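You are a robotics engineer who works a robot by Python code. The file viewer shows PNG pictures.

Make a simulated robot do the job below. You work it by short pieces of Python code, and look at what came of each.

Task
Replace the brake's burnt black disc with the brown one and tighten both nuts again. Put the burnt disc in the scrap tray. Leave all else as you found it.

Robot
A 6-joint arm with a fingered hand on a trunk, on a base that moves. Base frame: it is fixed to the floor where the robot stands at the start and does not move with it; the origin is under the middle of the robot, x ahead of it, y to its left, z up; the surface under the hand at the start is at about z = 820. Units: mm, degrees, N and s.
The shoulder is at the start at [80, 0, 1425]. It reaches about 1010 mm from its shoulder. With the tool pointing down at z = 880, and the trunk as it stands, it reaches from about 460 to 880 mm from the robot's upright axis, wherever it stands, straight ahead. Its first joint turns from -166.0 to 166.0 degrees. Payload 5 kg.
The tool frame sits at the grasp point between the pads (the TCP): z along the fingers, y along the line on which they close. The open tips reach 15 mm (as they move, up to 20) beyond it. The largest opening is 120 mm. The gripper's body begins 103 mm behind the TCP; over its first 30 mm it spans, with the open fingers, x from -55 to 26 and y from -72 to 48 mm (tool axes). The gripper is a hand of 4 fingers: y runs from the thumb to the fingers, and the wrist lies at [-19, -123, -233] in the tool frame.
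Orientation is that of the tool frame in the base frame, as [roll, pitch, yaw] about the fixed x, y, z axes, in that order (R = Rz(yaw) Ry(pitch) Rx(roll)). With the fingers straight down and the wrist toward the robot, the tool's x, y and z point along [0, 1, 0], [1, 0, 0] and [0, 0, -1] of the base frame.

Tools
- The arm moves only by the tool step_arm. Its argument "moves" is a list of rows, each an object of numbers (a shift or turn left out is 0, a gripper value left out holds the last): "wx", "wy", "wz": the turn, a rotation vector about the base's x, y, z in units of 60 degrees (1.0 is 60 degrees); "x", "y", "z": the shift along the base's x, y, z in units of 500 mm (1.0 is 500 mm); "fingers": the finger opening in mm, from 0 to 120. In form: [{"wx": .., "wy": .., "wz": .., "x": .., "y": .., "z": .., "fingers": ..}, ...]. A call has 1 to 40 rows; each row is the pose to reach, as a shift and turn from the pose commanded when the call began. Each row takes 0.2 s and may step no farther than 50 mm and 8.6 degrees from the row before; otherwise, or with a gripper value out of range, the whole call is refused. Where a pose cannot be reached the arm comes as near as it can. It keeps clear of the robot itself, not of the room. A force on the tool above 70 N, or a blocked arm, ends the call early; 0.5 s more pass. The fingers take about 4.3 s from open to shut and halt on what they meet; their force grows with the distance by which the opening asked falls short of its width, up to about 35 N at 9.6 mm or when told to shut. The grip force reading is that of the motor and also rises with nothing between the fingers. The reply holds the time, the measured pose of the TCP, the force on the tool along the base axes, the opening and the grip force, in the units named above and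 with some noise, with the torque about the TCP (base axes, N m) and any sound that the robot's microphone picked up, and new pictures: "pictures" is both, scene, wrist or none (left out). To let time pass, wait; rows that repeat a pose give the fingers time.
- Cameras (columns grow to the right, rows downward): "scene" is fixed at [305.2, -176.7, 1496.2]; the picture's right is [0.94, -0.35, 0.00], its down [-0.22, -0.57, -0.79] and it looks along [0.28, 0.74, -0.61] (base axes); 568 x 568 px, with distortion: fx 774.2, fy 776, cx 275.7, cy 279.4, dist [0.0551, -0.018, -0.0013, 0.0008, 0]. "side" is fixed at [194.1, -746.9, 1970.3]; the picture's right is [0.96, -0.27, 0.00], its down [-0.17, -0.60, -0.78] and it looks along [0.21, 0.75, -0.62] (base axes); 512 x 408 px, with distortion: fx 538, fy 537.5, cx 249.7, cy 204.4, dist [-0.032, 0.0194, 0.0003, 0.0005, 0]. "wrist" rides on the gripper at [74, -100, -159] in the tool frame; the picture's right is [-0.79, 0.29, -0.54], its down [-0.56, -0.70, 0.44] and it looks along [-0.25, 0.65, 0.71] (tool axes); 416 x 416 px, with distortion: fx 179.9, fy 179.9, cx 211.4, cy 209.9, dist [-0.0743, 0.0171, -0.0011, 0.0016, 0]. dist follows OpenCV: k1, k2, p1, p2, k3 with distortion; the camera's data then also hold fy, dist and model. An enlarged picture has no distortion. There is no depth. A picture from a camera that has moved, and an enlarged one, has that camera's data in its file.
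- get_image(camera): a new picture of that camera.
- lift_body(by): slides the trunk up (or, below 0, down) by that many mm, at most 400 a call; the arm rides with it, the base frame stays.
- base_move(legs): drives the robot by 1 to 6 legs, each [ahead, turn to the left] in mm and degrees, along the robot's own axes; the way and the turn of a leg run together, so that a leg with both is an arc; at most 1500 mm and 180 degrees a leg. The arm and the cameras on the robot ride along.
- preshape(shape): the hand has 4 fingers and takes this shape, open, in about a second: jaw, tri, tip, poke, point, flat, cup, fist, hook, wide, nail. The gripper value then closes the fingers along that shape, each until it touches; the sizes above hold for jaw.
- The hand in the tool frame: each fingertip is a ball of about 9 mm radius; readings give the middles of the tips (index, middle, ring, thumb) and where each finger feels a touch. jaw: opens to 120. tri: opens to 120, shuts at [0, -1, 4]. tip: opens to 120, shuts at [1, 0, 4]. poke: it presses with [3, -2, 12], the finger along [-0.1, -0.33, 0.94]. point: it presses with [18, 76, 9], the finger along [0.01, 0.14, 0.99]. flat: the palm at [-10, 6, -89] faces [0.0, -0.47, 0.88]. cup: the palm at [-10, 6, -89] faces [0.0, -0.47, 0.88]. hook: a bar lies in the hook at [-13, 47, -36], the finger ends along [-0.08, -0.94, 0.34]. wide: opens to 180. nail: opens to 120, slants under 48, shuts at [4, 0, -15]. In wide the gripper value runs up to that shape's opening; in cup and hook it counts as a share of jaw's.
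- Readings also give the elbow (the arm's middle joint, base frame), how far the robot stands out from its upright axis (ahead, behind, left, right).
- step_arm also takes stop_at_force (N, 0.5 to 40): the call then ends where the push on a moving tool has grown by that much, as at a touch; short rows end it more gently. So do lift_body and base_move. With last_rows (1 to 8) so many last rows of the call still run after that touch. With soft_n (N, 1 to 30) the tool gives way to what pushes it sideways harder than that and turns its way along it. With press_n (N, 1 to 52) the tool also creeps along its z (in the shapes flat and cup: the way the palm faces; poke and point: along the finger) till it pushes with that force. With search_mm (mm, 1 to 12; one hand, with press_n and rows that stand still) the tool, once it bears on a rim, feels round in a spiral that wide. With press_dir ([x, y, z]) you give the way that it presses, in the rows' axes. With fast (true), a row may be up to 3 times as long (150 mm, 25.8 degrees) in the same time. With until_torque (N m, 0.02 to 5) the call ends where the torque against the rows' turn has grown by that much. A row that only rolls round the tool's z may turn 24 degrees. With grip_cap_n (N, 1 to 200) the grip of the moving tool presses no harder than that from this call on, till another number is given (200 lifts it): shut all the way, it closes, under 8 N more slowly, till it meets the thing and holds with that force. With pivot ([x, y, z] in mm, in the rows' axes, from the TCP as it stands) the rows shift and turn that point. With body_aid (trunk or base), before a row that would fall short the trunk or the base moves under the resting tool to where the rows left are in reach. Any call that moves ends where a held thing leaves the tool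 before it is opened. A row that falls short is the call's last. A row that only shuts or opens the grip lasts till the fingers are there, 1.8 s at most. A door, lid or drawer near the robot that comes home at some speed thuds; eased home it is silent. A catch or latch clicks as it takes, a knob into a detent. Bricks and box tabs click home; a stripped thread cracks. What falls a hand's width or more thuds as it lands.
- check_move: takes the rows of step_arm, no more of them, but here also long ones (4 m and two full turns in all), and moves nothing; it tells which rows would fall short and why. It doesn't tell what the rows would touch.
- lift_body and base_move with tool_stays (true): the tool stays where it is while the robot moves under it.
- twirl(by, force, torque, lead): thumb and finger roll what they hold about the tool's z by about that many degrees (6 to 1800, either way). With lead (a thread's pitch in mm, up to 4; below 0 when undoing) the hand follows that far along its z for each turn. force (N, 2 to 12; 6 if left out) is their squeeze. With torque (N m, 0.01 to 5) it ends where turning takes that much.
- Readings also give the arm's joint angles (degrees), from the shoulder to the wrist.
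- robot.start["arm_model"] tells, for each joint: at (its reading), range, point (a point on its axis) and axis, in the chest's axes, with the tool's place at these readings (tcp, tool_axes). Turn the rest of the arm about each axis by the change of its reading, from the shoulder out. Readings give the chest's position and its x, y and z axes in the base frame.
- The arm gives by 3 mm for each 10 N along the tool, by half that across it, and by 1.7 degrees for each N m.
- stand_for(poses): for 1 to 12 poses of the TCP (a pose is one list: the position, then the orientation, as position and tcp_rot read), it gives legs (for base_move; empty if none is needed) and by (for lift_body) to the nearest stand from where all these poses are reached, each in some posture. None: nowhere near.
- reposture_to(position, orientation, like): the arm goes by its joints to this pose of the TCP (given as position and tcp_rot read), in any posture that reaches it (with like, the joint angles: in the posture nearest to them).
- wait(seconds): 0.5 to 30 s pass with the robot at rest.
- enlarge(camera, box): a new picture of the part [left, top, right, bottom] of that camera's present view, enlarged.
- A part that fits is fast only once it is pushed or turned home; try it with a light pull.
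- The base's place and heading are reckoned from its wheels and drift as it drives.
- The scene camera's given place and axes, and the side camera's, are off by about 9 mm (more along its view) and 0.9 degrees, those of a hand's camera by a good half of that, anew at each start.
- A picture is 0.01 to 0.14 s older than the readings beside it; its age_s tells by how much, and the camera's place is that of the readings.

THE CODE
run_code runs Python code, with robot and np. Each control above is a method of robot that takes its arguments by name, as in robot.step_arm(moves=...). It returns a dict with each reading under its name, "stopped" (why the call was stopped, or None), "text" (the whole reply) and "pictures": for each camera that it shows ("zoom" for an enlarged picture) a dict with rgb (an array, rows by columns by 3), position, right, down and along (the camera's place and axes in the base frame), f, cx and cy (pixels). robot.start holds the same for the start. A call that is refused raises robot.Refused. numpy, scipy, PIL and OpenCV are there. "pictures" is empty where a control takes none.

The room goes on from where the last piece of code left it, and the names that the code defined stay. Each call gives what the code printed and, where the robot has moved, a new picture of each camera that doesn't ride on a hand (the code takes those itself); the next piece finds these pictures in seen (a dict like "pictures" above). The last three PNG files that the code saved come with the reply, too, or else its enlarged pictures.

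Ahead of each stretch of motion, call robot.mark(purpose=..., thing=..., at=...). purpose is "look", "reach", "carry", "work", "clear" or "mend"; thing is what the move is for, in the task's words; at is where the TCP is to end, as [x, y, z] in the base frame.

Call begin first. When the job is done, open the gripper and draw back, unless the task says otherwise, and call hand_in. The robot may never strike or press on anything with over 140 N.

Request:
begin()

```text
The code runs in /workdir/runs/start0.
time: 0.0
position: [393.4, 597.6, 1127.7]
tcp_rot: [-179.9, 0.0, 90.0]
force: [0.2, 0.8, 0.3]
torque: [-0.03, 0.02, 0.03]
opening: 119.6
grip_force: 0.0
shape: jaw
fingertips: [[9.0, 68.5, 3.9], [-13.8, 69.4, 5.0], [-35.8, 68.9, 0.3], [0.8, -68.7, 2.1]]
joint angles: [-71.8, 46.6, 0.0, 83.2, -37.9, -111.6, 51.6]
elbow: [181.6, 307.6, 1175.3]
trunk travel left (down, up): [-704.0, 136.0]
robot x, y, heading: [-1.5, 1.5, -0.2]
stands out: [485.0, 296.0, 688.0, 338.0]
chest position: [-0.0, 0.1, 1425.5]
chest axes: [[1.0, 0.0, -0.0001], [0.0, 1.0, -0.0002], [0.0001, 0.0002, 1.0]]
at 0 s; pictures: scene, side
```

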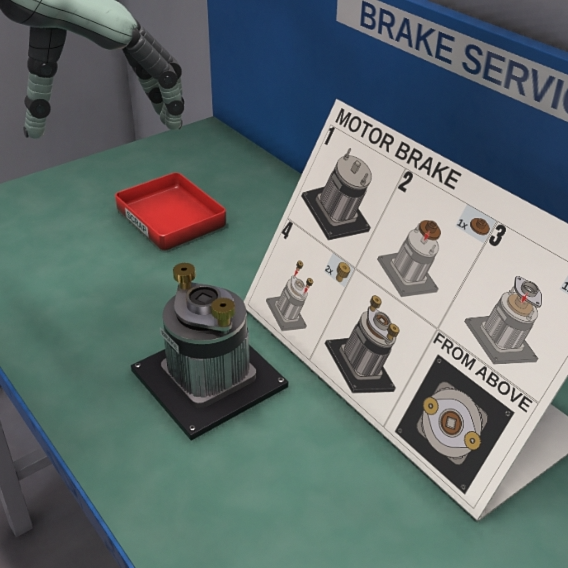

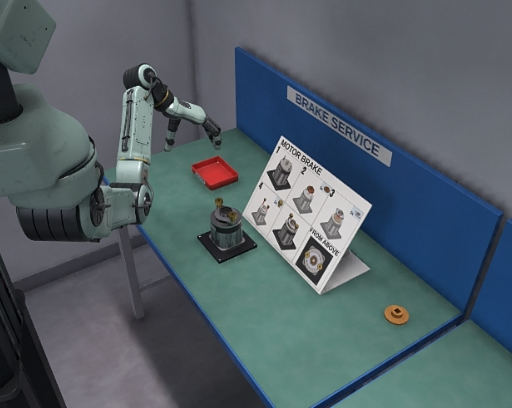

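```python
from PIL import Image
import cv2
print(robot.start.keys())
print(robot.start['arm_model'])
def sv(p,name,scale=1):
    im=Image.fromarray(p['rgb'] if isinstance(p,dict) else p)
    if scale!=1: im=im.resize((int(im.width*scale),int(im.height*scale)),Image.LANCZOS)
    im.save(name)
def zoom(cam,box,name=None):
    r=robot.enlarge(camera=cam,box=box)
    p=r['pictures']['zoom']
    if name: sv(p,name)
    return p
z1=zoom('scene',[150,245,260,355],'a.png')
z2=zoom('scene',[240,90,568,418],'b.png')
z3=zoom('side',[362,280,432,350],'c.png')
print({k:v for k,v in z1.items() if k!='rgb'}, z1['rgb'].shape)
print({k:v for k,v in robot.start['pictures']['scene'].items() if k!='rgb'})
```

```text
dict_keys(['stopped', 'text', 'time', 'position', 'tcp_rot', 'force', 'torque', 'opening', 'grip_force', 'shape', 'fingertips', 'joint angles', 'elbow', 'trunk travel left (down, up)', 'robot x, y, heading', 'stands out', 'chest position', 'chest axes', 'pictures', 'arm_model'])
{'at': [-71.79, 46.61, 0.0, 83.25, -37.93, -111.56, 51.63], 'range': [[-164.0, 164.0], [-66.0, 124.0], [0.0, 0.0], [2.0, 147.0], [-164.0, 164.0], [-115.0, 115.0], [-172.0, 172.0]], 'point': [[79.9, -0.3, 105.1], [79.9, -0.3, 0.1], [107.7, 84.0, -83.8], [180.7, 306.0, -251.4], [214.5, 408.9, -211.4], [270.0, 577.4, -63.2], [312.1, 577.4, -119.1]], 'axis': [[0.0001, 0.0002, -1.0], [0.9499, -0.3125, 0.0], [0.0, 0.0, 0.0], [0.9499, -0.3125, 0.0], [0.2398, 0.7291, 0.641], [0.6261, -0.6208, 0.4718], [0.6019, 0.0001, -0.7986]], 'slides': [False, False, False, False, False, False, False], 'tcp': [392.9, 596.9, -296.2], 'tool_axes': [[0.0, 1.0, 0.0002], [1.0, 0.0, 0.0001], [0.0001, 0.0002, -1.0]]}
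{'position': array([ 305.2, -176.7, 1496.2]), 'right': array([ 0.9357, -0.3528,  0.    ]), 'down': array([-0.2157, -0.5723, -0.7912]), 'along': array([ 0.2791,  0.7403, -0.6116]), 'f': 4004.5, 'cx': 649.2, 'cy': 177.6, 'age_s': 0.09} (568, 568, 3)
{'position': array([ 305.2, -176.7, 1496.2]), 'right': array([ 0.9357, -0.3528,  0.    ]), 'down': array([-0.2157, -0.5723, -0.7912]), 'along': array([ 0.2791,  0.7403, -0.6116]), 'f': 774.2, 'cx': 275.7, 'cy': 279.4, 'fy': 776.0, 'dist': array([ 0.0551, -0.018 , -0.0013,  0.0008,  0.    ]), 'model': 'radial', 'age_s': 0.09}
at 0 s; pictures: a.png, b.png, c.png
```

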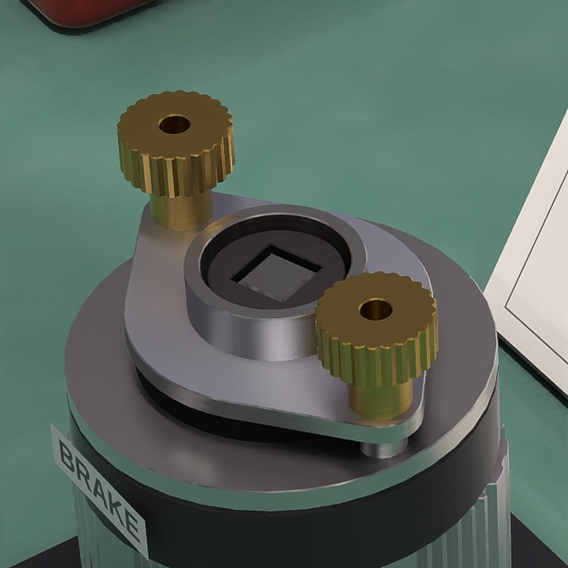

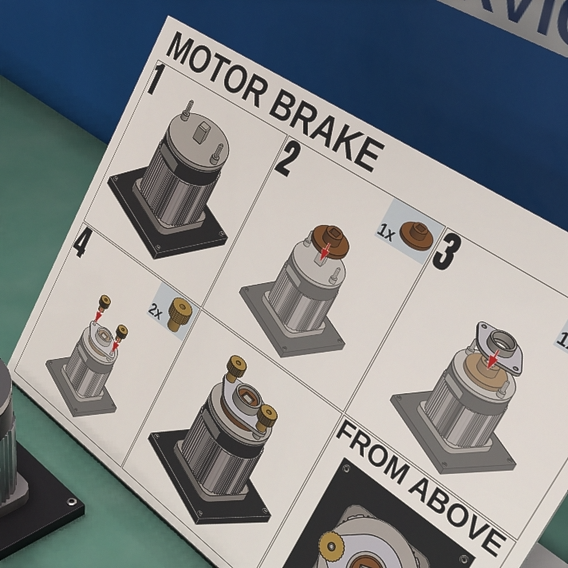

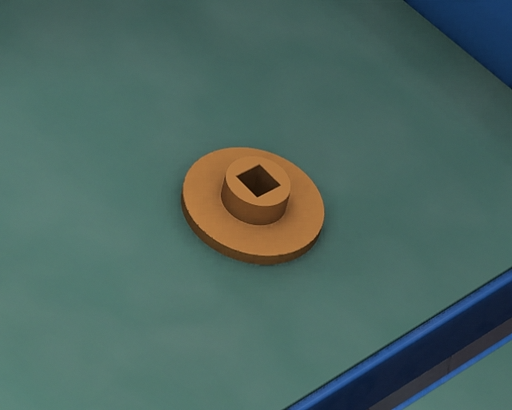

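```python
zoom('scene',[295,140,390,235],'a.png')
zoom('scene',[385,200,495,310],'b.png')
zoom('scene',[470,260,568,358],'c.png')
```

```text
at 0 s; pictures: a.png, b.png, c.png
```

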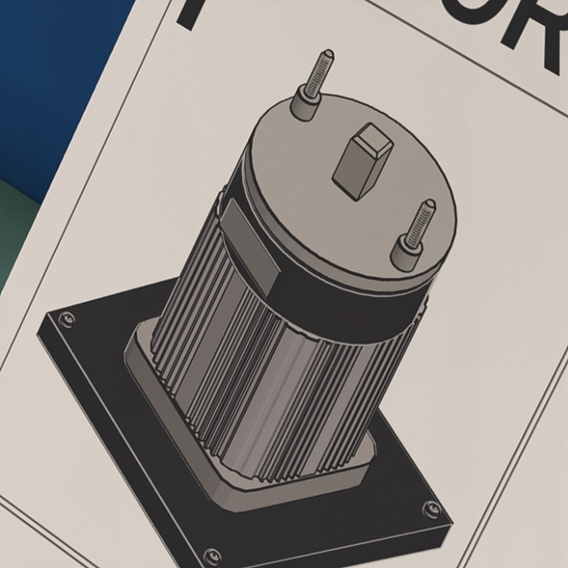

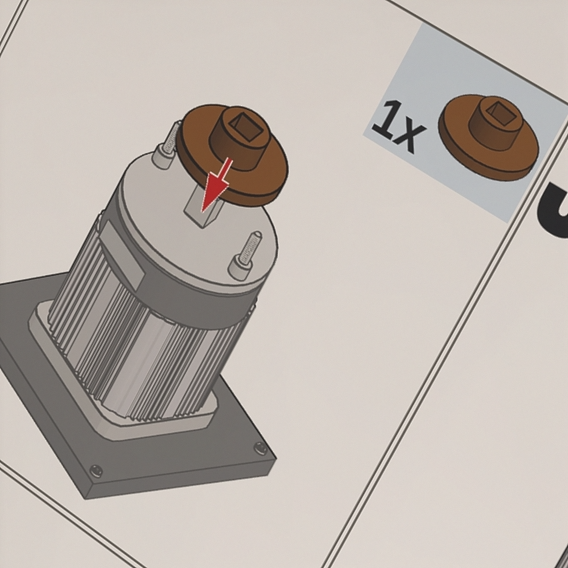

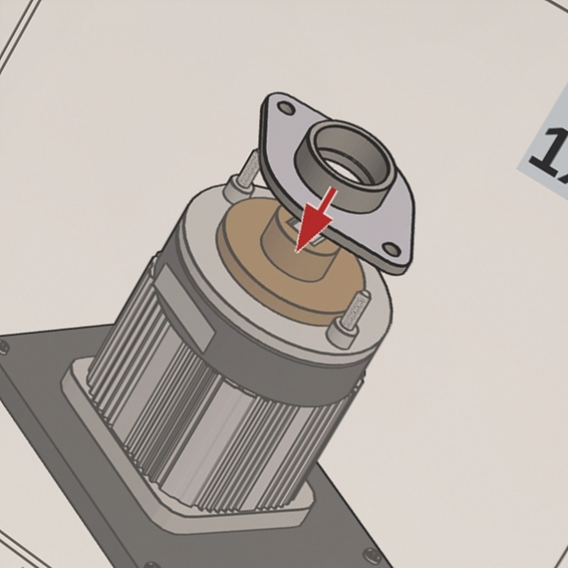

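```python
zoom('scene',[385,350,525,490],'a.png')
zoom('scene',[262,250,412,400],'b.png')
zs=zoom('side',[192,190,262,260],'c.png')
```

```text
at 0 s; pictures: a.png, b.png, c.png
```

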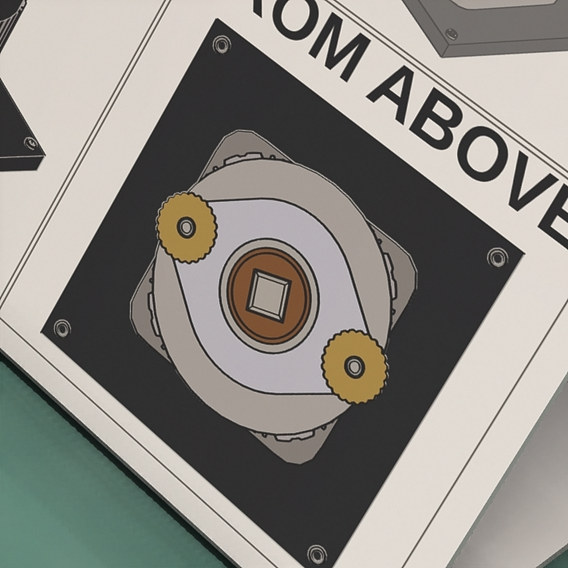

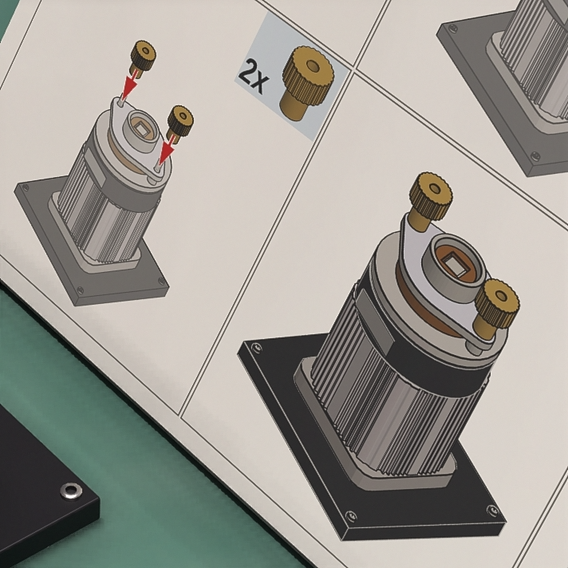

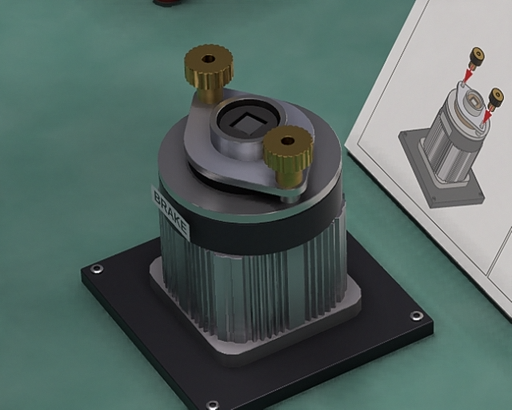

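```python
from scipy.spatial.transform import Rotation as Rot
np.set_printoptions(precision=2,suppress=True,linewidth=160)
def ray(p,u,v):
    if 'dist' in p and p['dist'] is not None:
        K=np.array([[p['f'],0,p['cx']],[0,p.get('fy',p['f']),p['cy']],[0,0,1]])
        x,y=cv2.undistortPointsIter(np.array([[[u,v]]],float),K,np.array(p['dist'],float),None,None,(cv2.TERM_CRITERIA_COUNT|cv2.TERM_CRITERIA_EPS,100,1e-9))[0,0]
    else:
        x=(u-p['cx'])/p['f'];y=(v-p['cy'])/p['f']
    d=np.array(p['right'])*x+np.array(p['down'])*y+np.array(p['along'])
    return np.array(p['position'],float),d/np.linalg.norm(d)
def onz(p,u,v,z):
    o,d=ray(p,u,v);return o+d*(z-o[2])/d[2]
def proj(p,X):
    X=np.atleast_2d(np.array(X,float))-np.array(p['position'])
    c=np.stack([X@p['right'],X@p['down'],X@p['along']],1)
    K=np.array([[p['f'],0,p['cx']],[0,p.get('fy',p['f']),p['cy']],[0,0,1]])
    d=np.array(p['dist'],float) if 'dist' in p else np.zeros(5)
    return cv2.projectPoints(c,np.zeros(3),np.zeros(3),K,d)[0][:,0].squeeze()
def tri(*rs):
    A=np.zeros((3,3));b=np.zeros(3)
    for o,d in rs:
        M=np.eye(3)-np.outer(d,d);A+=M;b+=M@o
    X=np.linalg.solve(A,b)
    return X,[float(np.linalg.norm(np.cross(X-o,d))) for o,d in rs]
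S=robot.start['pictures']['scene'];D=robot.start['pictures']['side']
print('nutA',tri(ray(z1,174,124),ray(zs,208.5,59)))
print('nutB',tri(ray(z1,376,309),ray(zs,288,141)))
print('base corners scene',[onz(S,*q,826) for q in [(131,365),(191,436),(289,382)]])
print('base corners side',[onz(zs,*q,826) for q in [(81,268),(433,320)]])
print('screws scene',[onz(S,*q,828) for q in [(138.5,367),(193,428),(281,381)]])
print('screws side',[onz(zs,*q,828) for q in [(97,269),(212,405),(416,316)]])
print('disc',onz(z3,259,181,840),onz(z3,253,201,826),onz(z3,182,195,826),onz(z3,325,210,826))
print('tray',[onz(S,*q,845) for q in [(116,193),(177,173),(228,212),(162,237)]])
print('tray side',[onz(D,*q,845) for q in [(191,165),(219,156),(238,174),(210,185)]])
print('board',[onz(S,*q,820) for q in [(245,312),(478,520)]],[onz(D,*q,820) for q in [(243,217),(320,294),(370,269)]])
print('table edge',[onz(S,*q,820) for q in [(0,367),(135,567),(0,184),(213,117)]],[onz(D,*q,820) for q in [(275,407),(464,316),(315,407)]])
for z in (920,940,950,960,970): print(z,onz(z1,174,124,z),onz(z1,376,309,z),onz(zs,208.5,59,z),onz(zs,288,141,z))
w=robot.get_image(camera='wrist')['pictures']['wrist'];sv(w,'a.png',2)
print({k:v for k,v in w.items() if k!='rgb'})
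zoom('scene',[110,250,310,450],'b.png');
```

```text
nutA (array([ 419.41,  351.29, 1094.47]), [0.06789588816651235, 0.06789588816662351])
nutB (array([469.27, 410.46, 991.14]), [2.2750209183058425, 2.2750209183057786])
base corners scene [array([382.66, 536.02, 826.  ]), array([421.22, 400.11, 826.  ]), array([554.73, 439.65, 826.  ])]
base corners side [array([379.45, 526.97, 826.  ]), array([552.19, 435.08, 826.  ])]
screws scene [array([390.28, 527.16, 828.  ]), array([426.13, 408.85, 828.  ]), array([545.57, 442.77, 828.  ])]
screws side [array([387.33, 521.59, 828.  ]), array([423.37, 402.17, 828.  ]), array([543.71, 438.49, 828.  ])]
disc [838.96  64.39 840.  ] [838.48  64.33 826.  ] [808.15  76.62 826.  ] [868.26  50.36 826.  ]
tray [array([442.62, 912.79, 845.  ]), array([550.39, 940.36, 845.  ]), array([593.3 , 796.83, 845.  ]), array([481.16, 766.41, 845.  ])]
tray side [array([432.32, 897.79, 845.  ]), array([545.87, 928.38, 845.  ]), array([585.05, 794.71, 845.  ]), array([473.15, 756.75, 845.  ])]
board [array([549.46, 589.06, 820.  ]), array([665.11, 197.14, 820.  ])] [array([546.51, 584.56, 820.  ]), array([667.48, 195.61, 820.  ]), array([847.93, 247.59, 820.  ])]
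table edge [array([231.52, 596.41, 820.  ]), array([328.27, 267.7 , 820.  ]), array([ 271.63, 1050.38,  820.  ]), array([ 681.48, 1168.11,  820.  ])] [array([ 436.68, -104.4 ,  820.  ]), array([1016.99,   12.72,  820.  ]), array([ 526.59, -129.9 ,  820.  ])]
920 [469.09 580.52 920.  ] [493.35 497.13 920.  ] [464.23 570.12 920.  ] [488.44 490.81 920.  ]
940 [463.41 554.24 940.  ] [486.82 473.74 940.  ] [459.09 545.04 940.  ] [482.83 467.24 940.  ]
950 [460.56 541.1  950.  ] [483.55 462.05 950.  ] [456.52 532.5  950.  ] [480.03 455.46 950.  ]
960 [457.72 527.95 960.  ] [480.29 450.35 960.  ] [453.94 519.96 960.  ] [477.23 443.67 960.  ]
970 [454.87 514.81 970.  ] [477.02 438.66 970.  ] [451.37 507.42 970.  ] [474.43 431.89 970.  ]
{'position': array([ 292. ,  670.5, 1286.4]), 'right': array([ 0.29, -0.79,  0.54]), 'down': array([-0.7 , -0.56, -0.44]), 'along': array([ 0.65, -0.25, -0.71]), 'f': 179.9, 'cx': 211.4, 'cy': 209.9, 'fy': 179.9, 'dist': array([-0.07,  0.02, -0.  ,  0.  ,  0.  ]), 'model': 'radial', 'age_s': 0.028}
at 0 s; pictures: a.png, b.png
```

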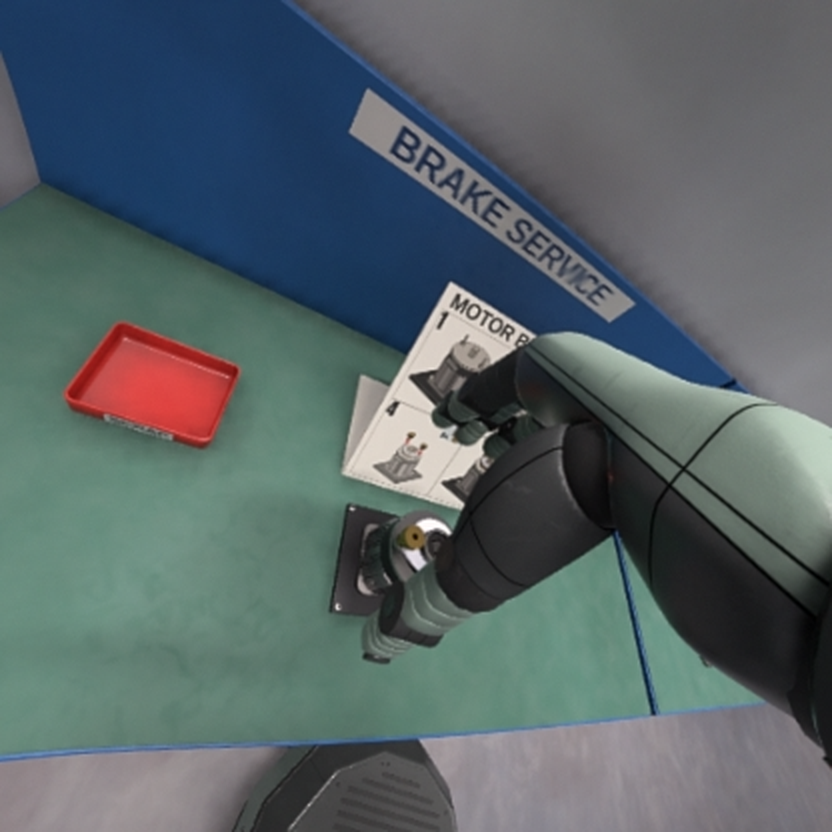

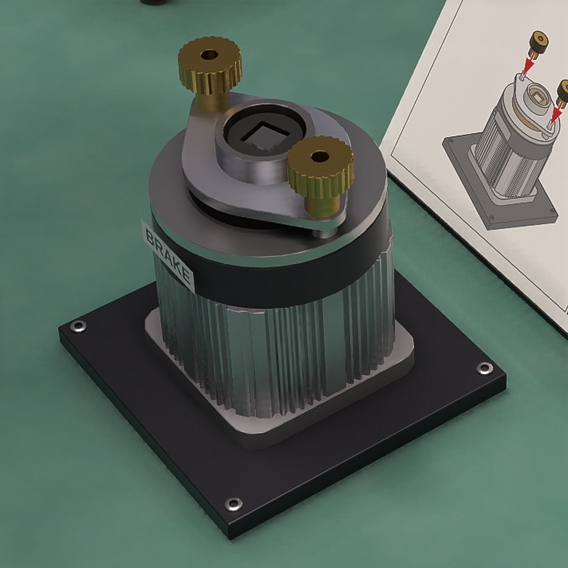

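```python
np.set_printoptions(precision=3,suppress=True,linewidth=160)
w0a=zoom('wrist',[160,240,232,312]);sv(w0a,'a.png',2)
w0b=zoom('wrist',[25,140,129,244]);sv(w0b,'b.png',2)
sb=zoom('scene',[110,250,310,450])
st=zoom('scene',[107,145,237,275],'c.png')
w0=w
print({k:v for k,v in w0a.items() if k!='rgb'},w0a['rgb'].shape)
```

```text
{'position': array([ 292. ,  670.5, 1286.4]), 'right': array([ 0.287, -0.789,  0.543]), 'down': array([-0.7  , -0.56 , -0.443]), 'along': array([ 0.653, -0.253, -0.714]), 'f': 994.6, 'cx': 296.9, 'cy': -167.1, 'age_s': 0.028} (416, 416, 3)
at 0 s; pictures: a.png, b.png, c.png
```

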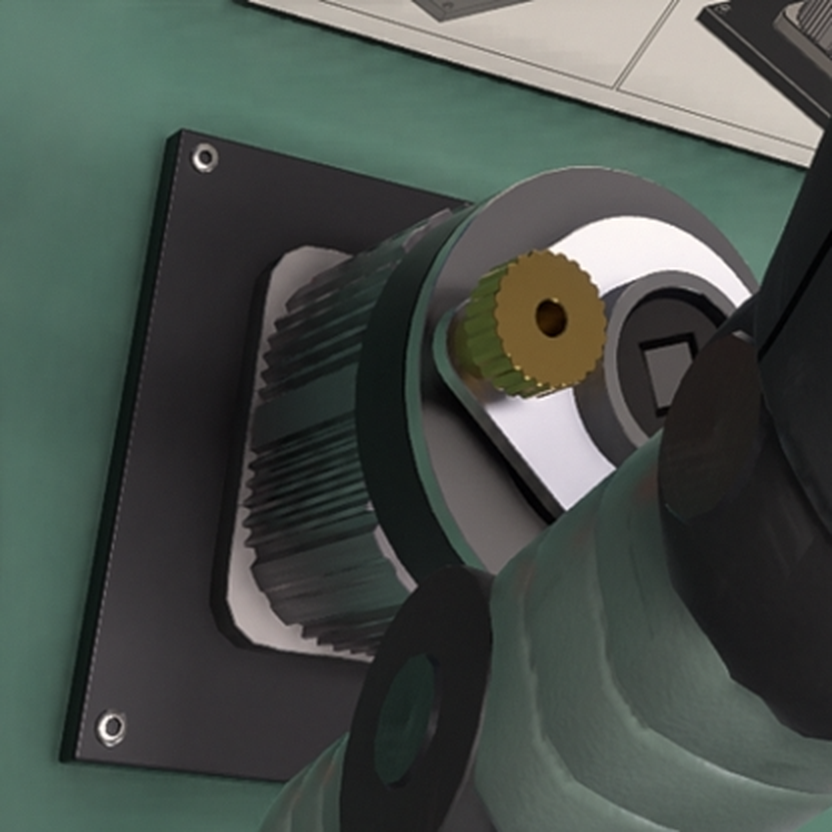

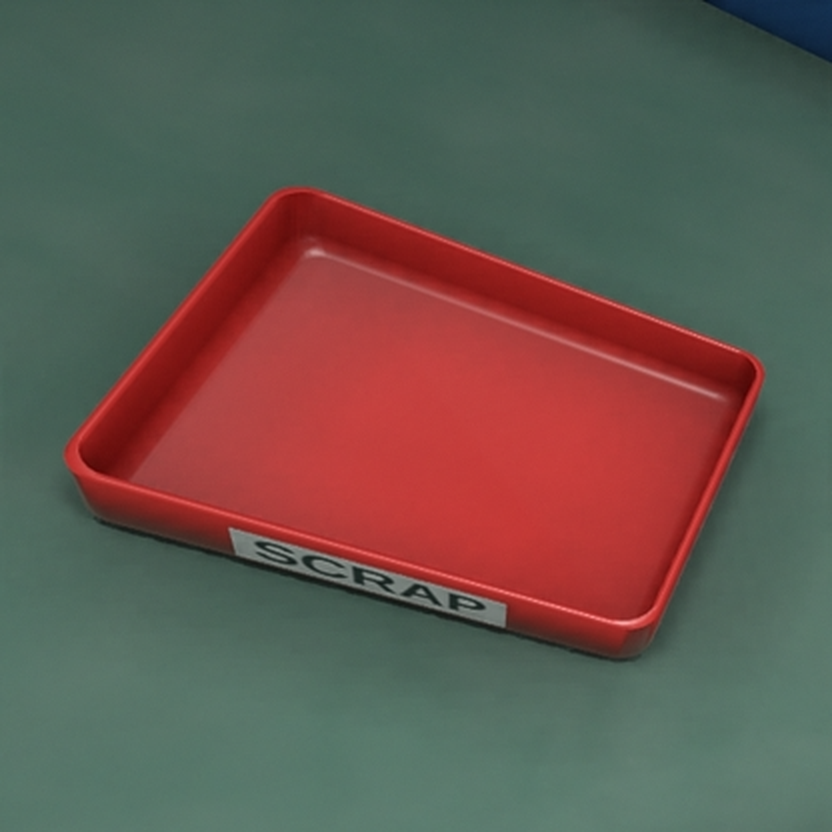

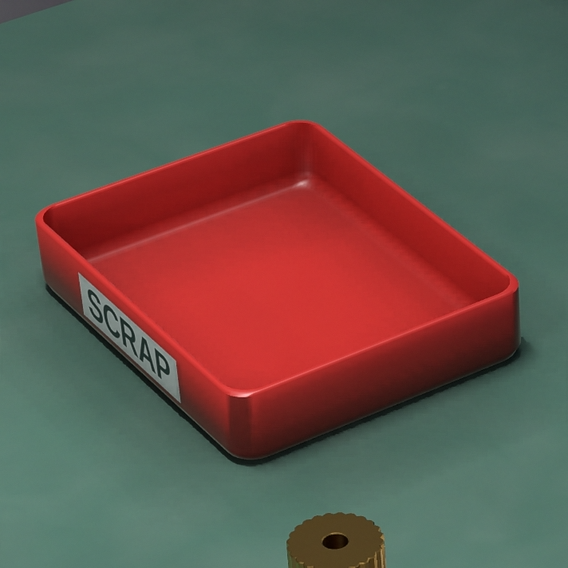

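```python
def h(u,v,s=2): return ((u+.5)/s-.5,(v+.5)/s-.5)
print('nutA',tri(ray(z1,174,124),ray(w0a,*h(551,317))),tri(ray(zs,208.5,59),ray(w0a,*h(551,317))))
print('screw',tri(ray(sb,78,326),ray(w0a,*h(112,727))),tri(ray(zs,97,269),ray(w0a,*h(112,727))))
print('lab1',tri(ray(st,78,273),ray(w0b,*h(229,528))))
print('lab2',tri(ray(st,176,360),ray(w0b,*h(506,603))))
print('sq far',tri(ray(z1,273,245),ray(w0a,*h(692,333))))
print('sq left',tri(ray(z1,229,278),ray(w0a,*h(640,341))))
for z in (826,830,834):
    a=[onz(sb,*q,z) for q in [(78,326),(233.5,504),(484.5,368)]]
    print(a,(a[0]+a[2])/2,np.linalg.norm(a[0]-a[1]),np.linalg.norm(a[2]-a[1]))
    b=[onz(w0a,*h(112,727),z),onz(w0a,*h(205,157),z)];print(b,np.linalg.norm(b[0]-b[1]))
for poses in ([[460,520,960,180,0,90],[480,450,960,180,0,90],[515,850,880,180,0,120],[838,64,840,180,0,90]],[[460,520,960,180,0,106],[480,450,960,180,0,106],[400,650,840,180,0,120],[470,300,840,180,0,106]]):
    print(robot.stand_for(poses=poses)['text'])
zoom('scene',[0,0,200,200],'a.png');
zoom('side',[110,50,240,180],'b.png');
zoom('side',[230,120,400,310],'c.png');
```

```text
nutA (array([450.919, 516.283, 966.646]), [4.7823843173577645, 4.782384317357883]) (array([450.444, 514.715, 962.883]), [2.7186392915901965, 2.7186392915900086])
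screw (array([384.222, 520.909, 836.864]), [4.665875298413672, 4.6658752984137255]) (array([383.891, 518.574, 830.103]), [3.044096991429359, 3.0440969914294222])
lab1 (array([439.451, 850.509, 852.038]), [5.8159633203388985, 5.815963320338791])
lab2 (array([459.558, 785.947, 850.993]), [5.646276635878579, 5.646276635878406])
sq far (array([465.014, 481.287, 956.867]), [2.006555371576071, 2.00655537157603])
sq left (array([458.968, 487.167, 947.361]), [1.1926780063582219, 1.1926780063582318])
[array([390.294, 533.512, 826.   ]), array([425.909, 411.382, 826.   ]), array([546.85 , 447.078, 826.   ])] [468.572 490.295 826.   ] 127.21693027722125 126.0994532350951
[array([381.589, 517.344, 826.   ]), array([502.384, 553.409, 826.   ])] 126.06373209863793
[array([389.786, 529.273, 830.   ]), array([425.188, 407.872, 830.   ]), array([545.408, 443.356, 830.   ])] [467.597 486.314 830.   ] 126.45765286583811 125.34684533754155
[array([380.811, 518.675, 830.   ]), array([500.556, 554.426, 830.   ])] 124.96847812732047
[array([389.278, 525.034, 834.   ]), array([424.468, 404.362, 834.   ]), array([543.966, 439.633, 834.   ])] [466.622 482.334 834.   ] 125.6983754544553 124.59423743998796
[array([380.032, 520.005, 834.   ]), array([498.728, 555.443, 834.   ])] 123.87322415600302
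legs: [[0.0, 45.0], [318.2, 0.0], [0.0, -45.0]]
by: 0.0
legs: [[0.0, -90.0], [-75.0, 0.0], [0.0, 90.0]]
by: -100.0
at 0 s; pictures: scene, side, a.png, b.png, c.png
```

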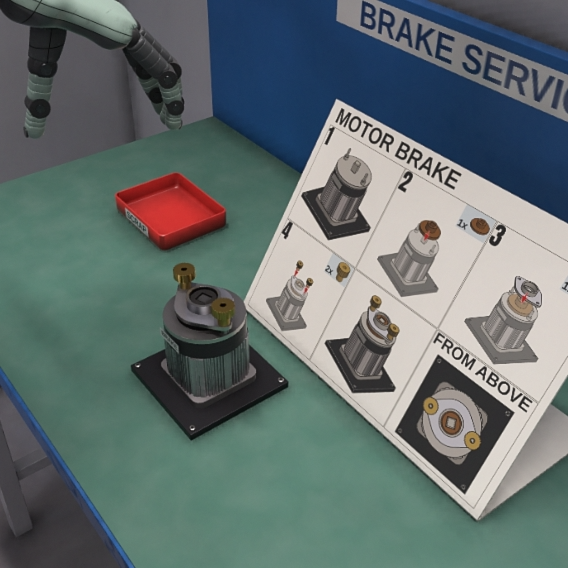

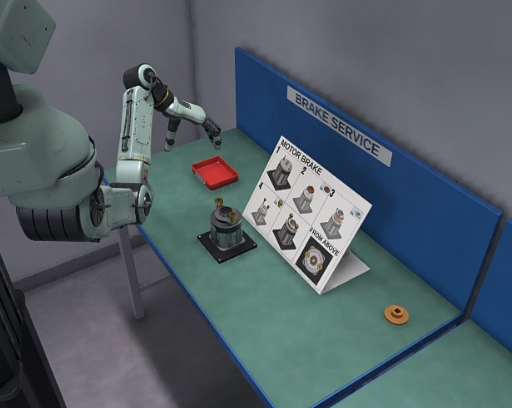

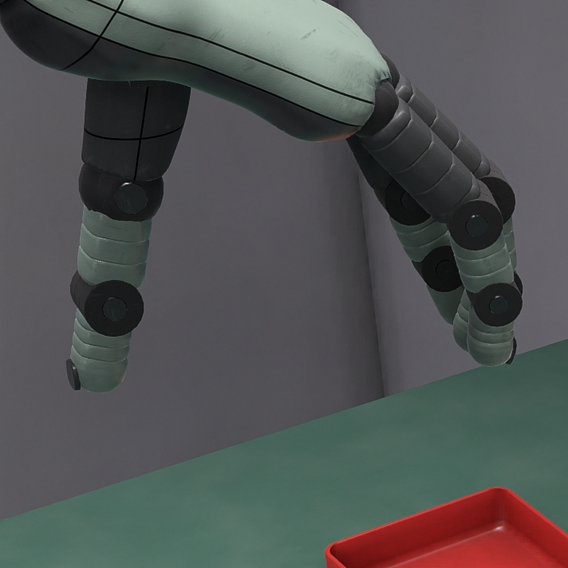

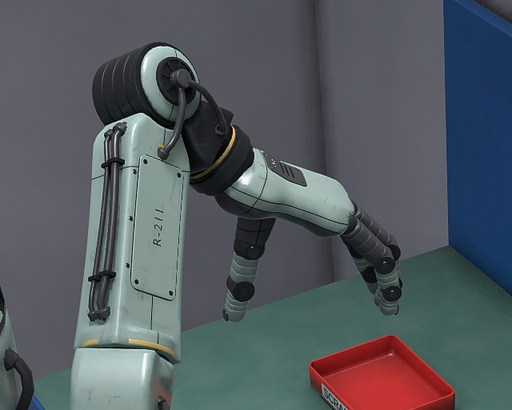

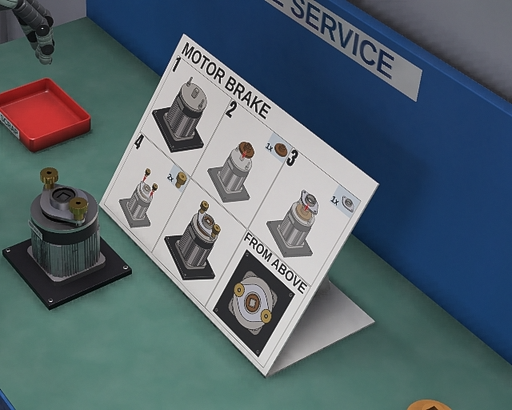

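```python
from scipy.optimize import least_squares
AM=robot.start['arm_model']
q0=np.array(AM['at']);PT=np.array(AM['point']);AX=np.array(AM['axis']);RG=np.array(AM['range'])
def fk(q):
    R=np.eye(3);t=np.zeros(3);pts=[]
    for i in range(7):
        pts.append(R@PT[i]+t)
        if i==2: continue
        Ri=Rot.from_rotvec(AX[i]/np.linalg.norm(AX[i])*np.radians(q[i]-q0[i])).as_matrix()
        ti=PT[i]-Ri@PT[i]
        t=R@ti+t;R=R@Ri
    return R@np.array(AM['tcp'])+t,R@np.array(AM['tool_axes']).T,np.array(pts)
def RM(rpy): return Rot.from_euler('xyz',rpy,degrees=True).as_matrix()
def ik(P,R,base=(0,0,0),cz=1425.5,qi=None):
    Rb=RM([0,0,base[2]]);c=np.array([base[0],base[1],cz])
    Pl=Rb.T@(np.array(P)-c);Rl=Rb.T@R
    idx=[0,1,3,4,5,6]
    def f(x):
        q=np.zeros(7);q[idx]=x
        p,r,_=fk(q)
        return np.r_[p-Pl,300*Rot.from_matrix(r@Rl.T).as_rotvec()]
    x0=(q0 if qi is None else qi)[idx].copy()
    if qi is None:
        x0[0]=-np.degrees(np.arctan2(Pl[1],Pl[0]-80))
    s=least_squares(f,x0,bounds=(RG[idx,0],RG[idx,1]))
    q=np.zeros(7);q[idx]=s.x
    return q,np.linalg.norm(s.fun),(Rb@fk(q)[2].T).T+c
np.set_printoptions(precision=1,suppress=True,linewidth=160)
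for cz in (1425,1325,1250):
  print('cz',cz)
  for nm,P in [('A',[451,516,960]),('Bup',[473,440,1020]),('disc',[838,64,838]),('tray',[505,820,850])]:
    b=np.degrees(np.arctan2(P[1],P[0]-80))
    for dy in (-45,0,45):
        q,e,pts=ik(P,RM([180,0,90+b+dy]),cz=cz)
        print(nm,round(90+b+dy),q,round(e,1),pts[3])
print(onz(D,135,317,0),onz(w0,155,373,250),onz(w0,208,370,250),onz(w0,227,400,250))
print('board top',tri(ray(S,336,99),ray(w0,*h(449,283))))
```

```text
cz 1425
A 99 [-62.1  26.7   0.   89.3 -28.7 -91.3  45.7] 0.0 [ 181.8  192.  1078.9]
A 144 [-52.1  23.1   0.   95.1   1.3 -81.3  -1.9] 0.0 [ 200.   154.1 1066. ]
A 189 [-44.1  31.1   0.   81.8  29.6 -89.6 -49.1] 0.0 [ 254.5  169.2 1096.5]
Bup 93 [ -56.7   24.7    0.   103.9  -29.7 -102.6   40.1] 0.0 [ 192.4  171.2 1071.3]
Bup 138 [-45.9  21.5   0.  109.3   1.4 -93.8  -1.8] 0.0 [ 208.7  132.5 1060.4]
Bup 183 [ -37.2   28.5    0.    97.3   30.6 -101.2  -43.3] 0.0 [ 261.7  137.8 1085.8]
disc 50 [-11.2  56.5   0.   11.9 -37.9 -49.8  71.6] 1.4 [ 433.8   69.5 1232.5]
disc 95 [ -3.1  43.1   0.   39.3   1.4 -45.4  -2.4] 0.0 [ 385.8   16.3 1154.2]
disc 140 [  3.2  57.1   0.   11.9  38.  -48.9 -73. ] 23.8 [ 442.2  -20.4 1236.6]
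tray 108 [-66.6  59.9   0.   11.9 -37.1 -40.9  69.6] 124.0 [ 227.6  340.7 1254.4]
tray 153 [-61.5  59.4   0.   11.9  -0.8 -26.3   0.3] 107.8 [ 256.4  325.  1251.2]
tray 198 [-57.3  60.5   0.   11.9  36.4 -39.1 -69.6] 143.1 [ 281.9  313.8 1258.5]
cz 1325
A 99 [ -62.1   33.     0.    96.8  -29.5 -103.4   38.9] 0.0 [ 199.   224.5 1004.9]
A 144 [-52.1  29.9   0.  102.6   1.3 -95.6  -1.6] 0.0 [225.2 186.6 991.6]
A 189 [ -44.1   36.8    0.    89.6   30.2 -101.4  -42.3] 0.0 [ 277.2  191.3 1022.5]
Bup 93 [ -56.7   33.5    0.   108.9  -32.1 -114.5   32.6] 0.0 [ 220.9  214.7 1007.1]
Bup 138 [ -45.9   30.9    0.   114.4    1.5 -108.3   -1.4] 0.0 [248.6 173.6 995.7]
Bup 183 [ -37.2   36.7    0.   102.3   32.7 -112.4  -36.1] 0.0 [ 298.4  165.8 1022. ]
disc 50 [-11.2  46.5   0.   49.6 -29.4 -73.2  54.2] 0.0 [ 395.9   62.1 1073.2]
disc 95 [ -3.1  41.2   0.   59.8   1.1 -64.   -1.9] 0.0 [ 376.6   15.8 1044.2]
disc 140 [  3.5  55.5   0.   31.7  31.7 -66.5 -60.8] 0.0 [ 436.6  -22.  1126.3]
tray 108 [-66.9  66.5   0.   11.9 -33.9 -48.1  64.5] 92.1 [ 232.3  357.4 1198.3]
tray 153 [-61.4  66.2   0.   11.9   0.  -34.5  -0.6] 74.3 [ 265.6  340.4 1196. ]
tray 198 [-56.8  67.    0.   11.9  33.5 -46.4 -64.9] 112.8 [ 293.1  326.1 1201.5]
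cz 1250
A 99 [ -62.1   39.5    0.    99.7  -31.  -111.6   34. ] 0.0 [215.2 255.  960.7]
A 144 [ -52.1   36.8    0.   105.5    1.3 -105.4   -1.4] 0.0 [248.8 216.8 947.5]
A 189 [ -44.2   42.9    0.    92.5   31.5 -109.1  -37.6] 0.0 [299.  212.4 978.1]
Bup 93 [ -57.3   38.5    0.   110.1  -35.1 -115.    28.4] 34.5 [233.3 238.6 955.8]
Bup 138 [ -45.8   38.2    0.   115.4    1.8 -115.    -1.2] 13.5 [276.9 202.1 954.4]
Bup 183 [ -36.8   42.7    0.   102.9   35.7 -115.   -31.6] 23.6 [323.8 181.9 977. ]
disc 50 [-11.2  48.    0.   59.4 -28.3 -83.1  48.6] 0.0 [ 402.    63.3 1006.3]
disc 95 [ -3.1  43.5   0.   68.3   1.1 -74.7  -1.7] 0.0 [387.5  16.4 981.2]
disc 140 [  3.5  54.5   0.   46.4  29.5 -78.3 -53.5] 0.0 [ 433.1  -21.8 1045.1]
tray 108 [-67.1  71.7   0.   11.9 -32.  -53.7  61. ] 75.2 [ 234.9  367.1 1159.3]
tray 153 [-61.4  71.5   0.   11.9   0.4 -40.9  -0.9] 56.6 [ 270.9  349.4 1158. ]
tray 198 [-56.6  72.1   0.   11.9  31.9 -51.9 -61.7] 96.7 [ 299.7  333.  1161.6]
[121.7 967.6  -0. ] [197.3 256.6 250. ] [280.5 -21.6 250. ] [ 188.1 -182.2  250. ]
board top (array([ 687.6,  632.5, 1081.1]), [5.236569999463867, 5.23656999946378])
at 0 s; pictures: none, as the robot has not moved
```

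```python
def sqang(P):
    P=np.array(P);c=P.mean(0);a=np.arctan2(P[:,1]-c[1],P[:,0]-c[0])
    return np.degrees(np.angle(np.exp(4j*(a-np.pi/4)).sum())/4),np.linalg.norm(P[:,:2]-c[:2],axis=1).mean()*2**.5,c
print(sqang([onz(z1,*q,950) for q in [(273,245),(322,268),(279,302),(229,278)]]))
print(sqang([onz(z3,*q,842) for q in [(259,164),(281,184),(258,197),(236,177)]]))
for base in [(55,118,65),(50,137,70),(70,121,60)]:
  for cz in (1425,1385):
    print(base,cz)
    for nm,P,y in [('now',[393,598,1128],90),('A',[451,516,960],106),('Bup',[473,440,1020],106),('park',[363,607,843],106),('park2',[378,696,835],106),('disc',[838,64,838],60),('disc',[838,64,838],80),('disc',[838,64,838],105),('tray',[510,825,845],140),('way',[560,250,1030],95)]:
        q,e,pts=ik(P,RM([180,0,y]),base=base,cz=cz)
        print(' ',nm,y,q,round(e,1),pts[3])
r=robot.get_image(camera='wrist');print(r['text'],r.keys())
```

```text
(np.float64(33.23113340685332), np.float64(14.109964098101027), array([466.9, 481.3, 950. ]))
(np.float64(16.62223907102645), np.float64(14.383704124930103), array([837.7,  63.3, 842. ]))
(55, 118, 65) 1425
  now 90 [  -0.5   23.1    0.   122.8  -40.6 -115.    36.3] 42.6 [ 170.   367.8 1065.7]
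  A 106 [ 17.4   4.9   0.  121.5 -18.4 -93.5  25. ] 0.0 [ 138.2  244.3 1022.7]
  Bup 106 [  29.     6.     0.   132.5  -12.2 -102.9   13.4] 0.0 [ 154.4  237.9 1024.2]
  park 106 [ -1.1   3.1   0.  102.7 -27.9 -81.2  48.3] 0.0 [ 113.5  245.7 1020.7]
  park2 106 [ -3.7  15.3   0.   85.4 -29.3 -77.9  53.1] 0.0 [ 141.5  325.5 1042.7]
  disc 60 [ 72.4  43.1   0.   39.4 -17.9 -49.   30.4] 0.0 [ 392.7  151.1 1154. ]
  disc 80 [ 76.2  42.7   0.   40.1   1.  -45.8  -1.7] 0.0 [ 387.6  131.  1152. ]
  disc 105 [ 80.6  52.1   0.   21.4  26.4 -43.6 -45. ] 0.0 [ 421.2   97.8 1205.2]
  tray 140 [  9.1  42.4   0.   41.9  -4.9 -47.5   8. ] 0.0 [ 258.7  441.3 1150.5]
  way 95 [  60.2    9.     0.   130.6    0.1 -102.6   -0.1] 0.0 [ 190.5  198.9 1029.1]
(55, 118, 65) 1385
  now 90 [  -1.1   25.6    0.   124.1  -43.2 -115.    33.3] 62.5 [ 174.2  382.9 1034.6]
  A 106 [  17.4    8.2    0.   125.2  -18.7 -100.2   22.8] 0.0 [153.8 261.4 987.6]
  Bup 106 [  29.    10.7    0.   135.4  -12.7 -110.4   11.7] 0.0 [181.  257.2 992.3]
  park 106 [ -1.1   4.3   0.  108.1 -27.6 -87.   45.2] 0.0 [117.  253.6 982.1]
  park2 106 [ -3.7  16.1   0.   91.1 -28.8 -83.6  49.9] 0.0 [ 143.3  330.1 1004.7]
  disc 60 [ 72.4  41.3   0.   49.6 -16.  -57.1  27.3] 0.0 [ 384.2  152.2 1104.7]
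  disc 80 [ 76.2  41.    0.   50.1   0.9 -54.1  -1.5] 0.0 [ 379.5  132.6 1103.1]
  disc 105 [ 80.6  46.8   0.   38.9  22.  -54.8 -38.3] 0.0 [ 400.5  103.6 1134.8]
  tray 140 [  9.1  41.    0.   51.3  -4.4 -55.5   7.2] 0.0 [ 254.8  435.7 1103.1]
  way 95 [  60.2   13.7    0.   133.3    0.1 -110.1   -0.1] 0.0 [222.7 201.7 998.8]
(50, 137, 70) 1425
  now 90 [   7.2   21.6    0.   125.5  -39.4 -115.    34.2] 42.4 [ 162.4  377.  1060.7]
  A 106 [ 26.    3.9   0.  122.7 -16.4 -92.8  22.1] 0.0 [ 125.1  257.9 1021.5]
  Bup 106 [  38.2    5.7    0.   132.9   -9.7 -102.4   10.6] 0.0 [ 144.4  253.5 1023.8]
  park 106 [  6.8   1.1   0.  105.1 -26.7 -80.2  45.7] 0.0 [  98.3  253.3 1018.8]
  park2 106 [  3.5  13.1   0.   88.6 -28.4 -77.7  50.7] 0.0 [ 129.3  331.  1037.3]
  disc 60 [ 79.1  48.1   0.   29.4 -18.1 -43.8  30.2] 0.0 [ 402.4  159.9 1182.2]
  disc 80 [ 82.9  48.1   0.   29.4   2.7 -40.6  -4.4] 0.0 [ 398.2  138.5 1182.2]
  disc 105 [ 86.9  56.7   0.   11.9  29.7 -38.9 -50.2] 10.8 [ 423.4  106.7 1234. ]
  tray 140 [ 16.   39.5   0.   47.3  -3.1 -49.9   5.2] 0.0 [ 247.5  445.7 1135.7]
  way 95 [  68.7   10.2    0.   129.     2.3 -102.2   -2.5] 0.0 [ 187.7  214.5 1031.3]
(50, 137, 70) 1385
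  now 90 [   6.5   24.     0.   126.8  -42.1 -115.    31.2] 62.8 [ 167.4  392.1 1029.1]
  A 106 [ 26.    7.2   0.  126.5 -16.6 -99.6  20.1] 0.0 [142.1 274.3 986.1]
  Bup 106 [  38.2   10.4    0.   135.9  -10.1 -110.1    9.3] 0.0 [172.5 271.  991.7]
  park 106 [  6.8   2.3   0.  110.5 -26.3 -86.2  42.7] 0.0 [102.4 261.3 979.9]
  park2 106 [  3.5  13.9   0.   94.2 -27.9 -83.3  47.6] 0.0 [131.5 336.1 999.2]
  disc 60 [ 79.1  44.8   0.   42.8 -15.5 -53.5  26.3] 0.0 [ 388.1  162.2 1123.7]
  disc 80 [ 82.9  44.9   0.   42.8   2.3 -50.7  -3.8] 0.0 [ 384.1  141.7 1123.7]
  disc 105 [ 87.1  53.5   0.   25.4  25.  -49.2 -43.5] 0.0 [ 412.5  109.1 1174.3]
  tray 140 [ 16.   38.6   0.   55.7  -2.8 -57.4   4.7] 0.0 [ 244.8  441.9 1091.1]
  way 95 [  68.7   14.8    0.   131.6    2.4 -109.4   -2.2] 0.0 [ 218.9  215.1 1001.4]
(70, 121, 60) 1425
  now 90 [  -8.1   21.4    0.   124.5  -42.2 -115.    37.6] 49.0 [ 178.8  361.2 1060.1]
  A 106 [  9.8   3.1   0.  123.7 -19.8 -94.5  26.8] 0.0 [ 148.9  236.5 1020.7]
  Bup 106 [  21.7    3.9    0.   135.1  -13.6 -103.8   14.8] 0.0 [ 162.4  231.3 1021.6]
  park 106 [ -9.    2.    0.  104.  -29.  -82.6  50.7] 0.0 [ 129.1  239.5 1019.6]
  park2 106 [-11.1  14.3   0.   86.8 -30.2 -79.5  54.9] 0.0 [ 154.9  320.8 1040.2]
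  disc 60 [ 67.6  37.7   0.   49.5 -16.6 -53.5  28.3] 0.0 [ 387.2  153.2 1126.6]
  disc 80 [ 71.6  37.5   0.   49.9   1.2 -50.4  -2.1] 0.0 [ 382.7  134.1 1125.4]
  disc 105 [ 76.1  43.4   0.   38.9  23.3 -51.7 -40.6] 0.0 [ 405.7  105.  1155.6]
  tray 140 [  2.4  39.5   0.   47.4  -5.9 -50.2   9.8] 0.0 [ 265.   433.7 1135.5]
  way 95 [  54.8    6.5    0.   134.1   -0.1 -103.6    0.1] 0.0 [ 194.5  197.8 1025. ]
(70, 121, 60) 1385
  now 90 [  -8.9   23.9    0.   125.9  -45.  -115.    34.4] 68.7 [ 182.4  377.1 1028.7]
  A 106 [   9.8    6.5    0.   127.5  -20.2 -101.3   24.3] 0.0 [164.2 254.9 985. ]
  Bup 106 [  21.7    8.9    0.   138.2  -14.2 -111.5   12.8] 0.0 [189.5 252.8 988.9]
  park 106 [ -9.    3.3   0.  109.4 -28.7 -88.5  47.5] 0.0 [132.3 247.7 980.8]
  park2 106 [-11.1  15.1   0.   92.5 -29.7 -85.   51.7] 0.0 [ 156.6  325.8 1002.1]
  disc 60 [ 67.6  36.9   0.   57.7 -15.3 -60.6  25.9] 0.0 [ 382.9  153.8 1082.6]
  disc 80 [ 71.6  36.7   0.   58.1   1.1 -57.8  -1.9] 0.0 [ 378.6  135.  1081.6]
  disc 105 [ 76.1  41.5   0.   49.2  21.1 -59.6 -36.7] 0.0 [ 397.2  107.5 1105.8]
  tray 140 [  2.4  38.6   0.   55.8  -5.4 -57.7   8.9] 0.0 [ 262.5  429.8 1090.9]
  way 95 [  54.8   11.5    0.   136.9   -0.1 -111.4    0.1] 0.0 [228.9 200.9 993.9]
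taken dict_keys(['stopped', 'text', 'taken', 'pictures'])
at 0 s; pictures: none, as the robot has not moved
```

```python
from scipy.spatial.transform import Slerp
np.set_printoptions(precision=2,suppress=True,linewidth=160)
L=dict(robot.start); LOG=[]
def upd(r,show=True):
    global L
    L=r;LOG.append({k:v for k,v in r.items() if k!='pictures'})
    if show:
        skip=('elbow','trunk travel','stands out','chest axes','robot x')
        print(' | '.join(l for l in r['text'].split('\n') if not l.startswith(skip)))
    return r
def RY(y): return RM([180,0,y])
CMD=[np.array(L['position'],float),RM(L['tcp_rot'])]
def sync():
    CMD[0]=np.array(L['position'],float);CMD[1]=RM(L['tcp_rot'])
def row(dp,w=(0,0,0),f=None):
    r=dict(x=float(dp[0]/500),y=float(dp[1]/500),z=float(dp[2]/500),wx=float(w[0]/60),wy=float(w[1]/60),wz=float(w[2]/60))
    if f is not None: r['fingers']=float(f)
    return r
def path(pts,R=None,f=None,step=38,rad=30,nmin=2,turn=(0,1)):
    P=[CMD[0]]+[np.array(p,float) for p in pts]
    C=[P[0]]
    for i in range(1,len(P)-1):
        a,b,c=P[i-1:i+2];la=np.linalg.norm(a-b);lc=np.linalg.norm(c-b)
        p=b+(a-b)/la*min(rad,la/2);q=b+(c-b)/lc*min(rad,lc/2)
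        C+=[(1-t)**2*p+2*t*(1-t)*b+t*t*q for t in np.linspace(0,1,12)]
    C.append(P[-1]);C=np.array(C)
    s=np.r_[0,np.cumsum(np.linalg.norm(np.diff(C,axis=0),axis=1))]
    w=np.zeros(3) if R is None else np.degrees(Rot.from_matrix(R@CMD[1].T).as_rotvec())
    n=nmin
    while True:
        v=np.minimum(1,np.minimum(np.arange(1,n+1)/2.5,np.arange(n,0,-1)/3.5));t=np.cumsum(v)/v.sum()
        tw=np.clip((t-turn[0])/(turn[1]-turn[0]),0,1)
        if np.diff(np.r_[0,t]).max()*s[-1]<=step and np.diff(np.r_[0,tw]).max()*np.linalg.norm(w)<=7: break
        n+=1
    return [row(np.array([np.interp(ti*s[-1],s,C[:,k]) for k in range(3)])-P[0],w*twi,f) for ti,twi in zip(t,tw)]
def go(pts,R=None,f=None,step=38,rad=30,nmin=2,turn=(0,1),**kw):
    rows=path(pts,R,f,step,rad,nmin,turn)
    r=upd(robot.step_arm(moves=rows,**kw))
    if R is not None: CMD[1]=R
    if r['stopped']:
        print('STOPPED',r['stopped']);CMD[0]=np.array(r['position'],float)
    else: CMD[0]=np.array(pts[-1],float)
    return r
robot.mark(purpose='reach',thing='far nut',at=[449,515,1030])
upd(robot.preshape(shape='tip'))
go([[449,515,1030]],RY(106),f=55,nmin=9)
w1=robot.get_image(camera='wrist')['pictures']['wrist'];sv(w1,'a.png',2)
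L1=L
```

```text
time: 0.9 | position: [393.3, 597.5, 1127.8] | tcp_rot: [-179.9, 0.0, 90.0] | force: [0.1, -0.4, -0.4] | torque: [-0.01, 0.02, 0.03] | opening: 115.9 | grip_force: 0.2 | shape: tip | fingertips: [[0.1, 63.5, 5.7], [-12.6, -4.5, -48.5], [-32.6, -9.3, -63.7], [0.0, -69.8, 1.9]] | joint angles: [-71.8, 46.6, 0.0, 83.2, -38.0, -111.6, 51.6] | chest position: [-0.1, 0.1, 1425.5]
time: 3.1 | position: [448.8, 513.2, 1030.8] | tcp_rot: [179.9, 0.0, 106.1] | force: [0.3, 0.6, 0.3] | torque: [0.01, 0.01, 0.01] | opening: 53.9 | grip_force: 0.0 | shape: tip | fingertips: [[0.3, 35.9, 5.2], [-11.2, -3.5, -55.5], [-32.5, -7.7, -64.7], [-0.2, -37.9, 4.0]] | joint angles: [-61.0, 29.3, 0.0, 97.8, -25.4, -98.1, 34.8] | joints allow a turn about the tool's z of: [40.0, -140.0] | chest position: [0.1, -0.2, 1425.5]
at 3 s; pictures: scene, side, a.png
```

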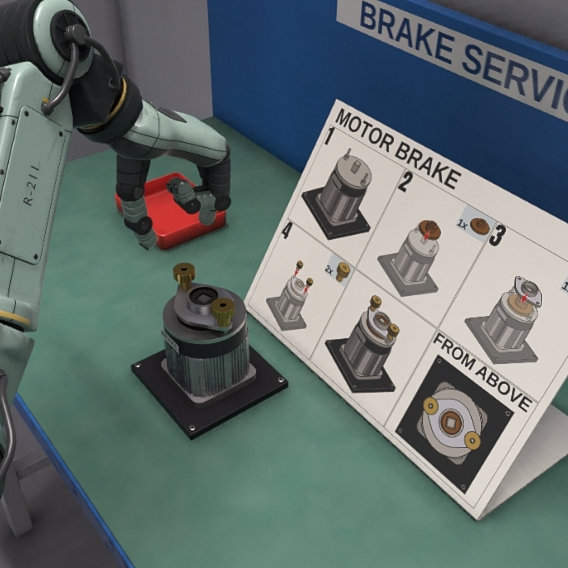

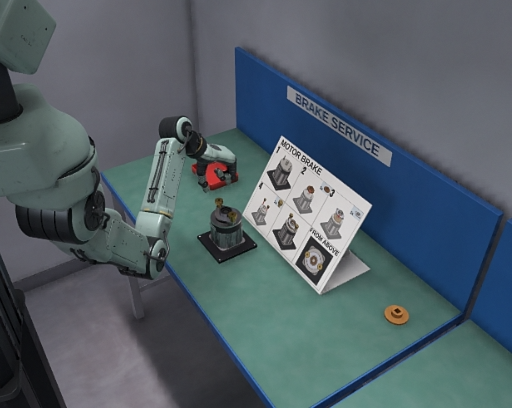

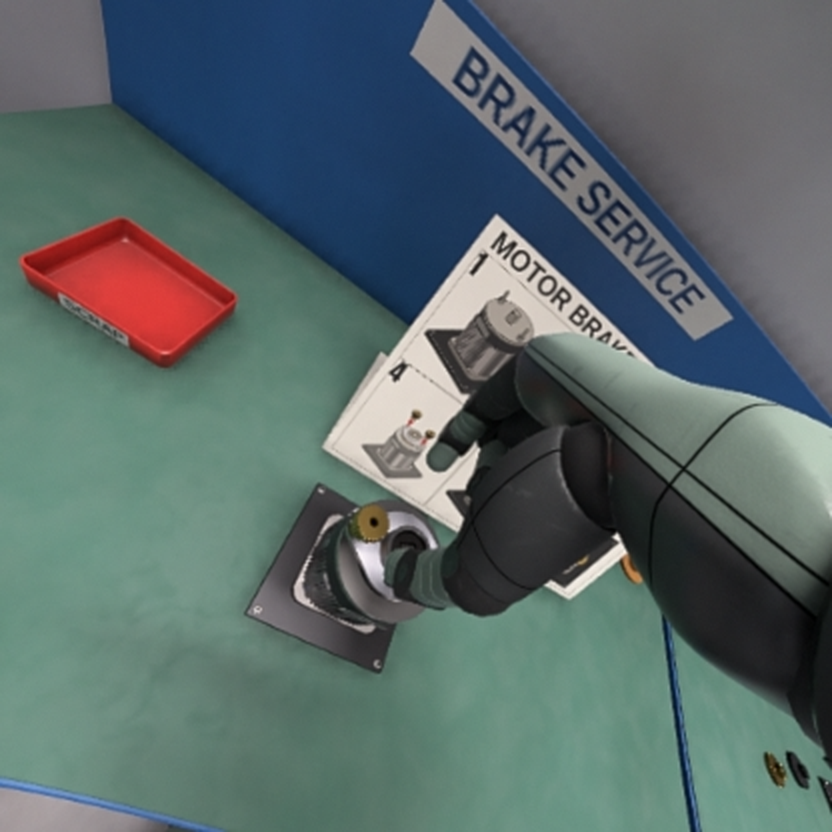

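```python
w1a=zoom('wrist',[118,232,226,340]);sv(w1a,'a.png',2)
w1b=zoom('wrist',[346,346,416,416]);sv(w1b,'b.png',2)
s1=zoom('scene',[110,170,250,310],'c.png')
w1c=zoom('wrist',[0,85,125,210])
```

```text
at 3 s; pictures: a.png, b.png, c.png
```

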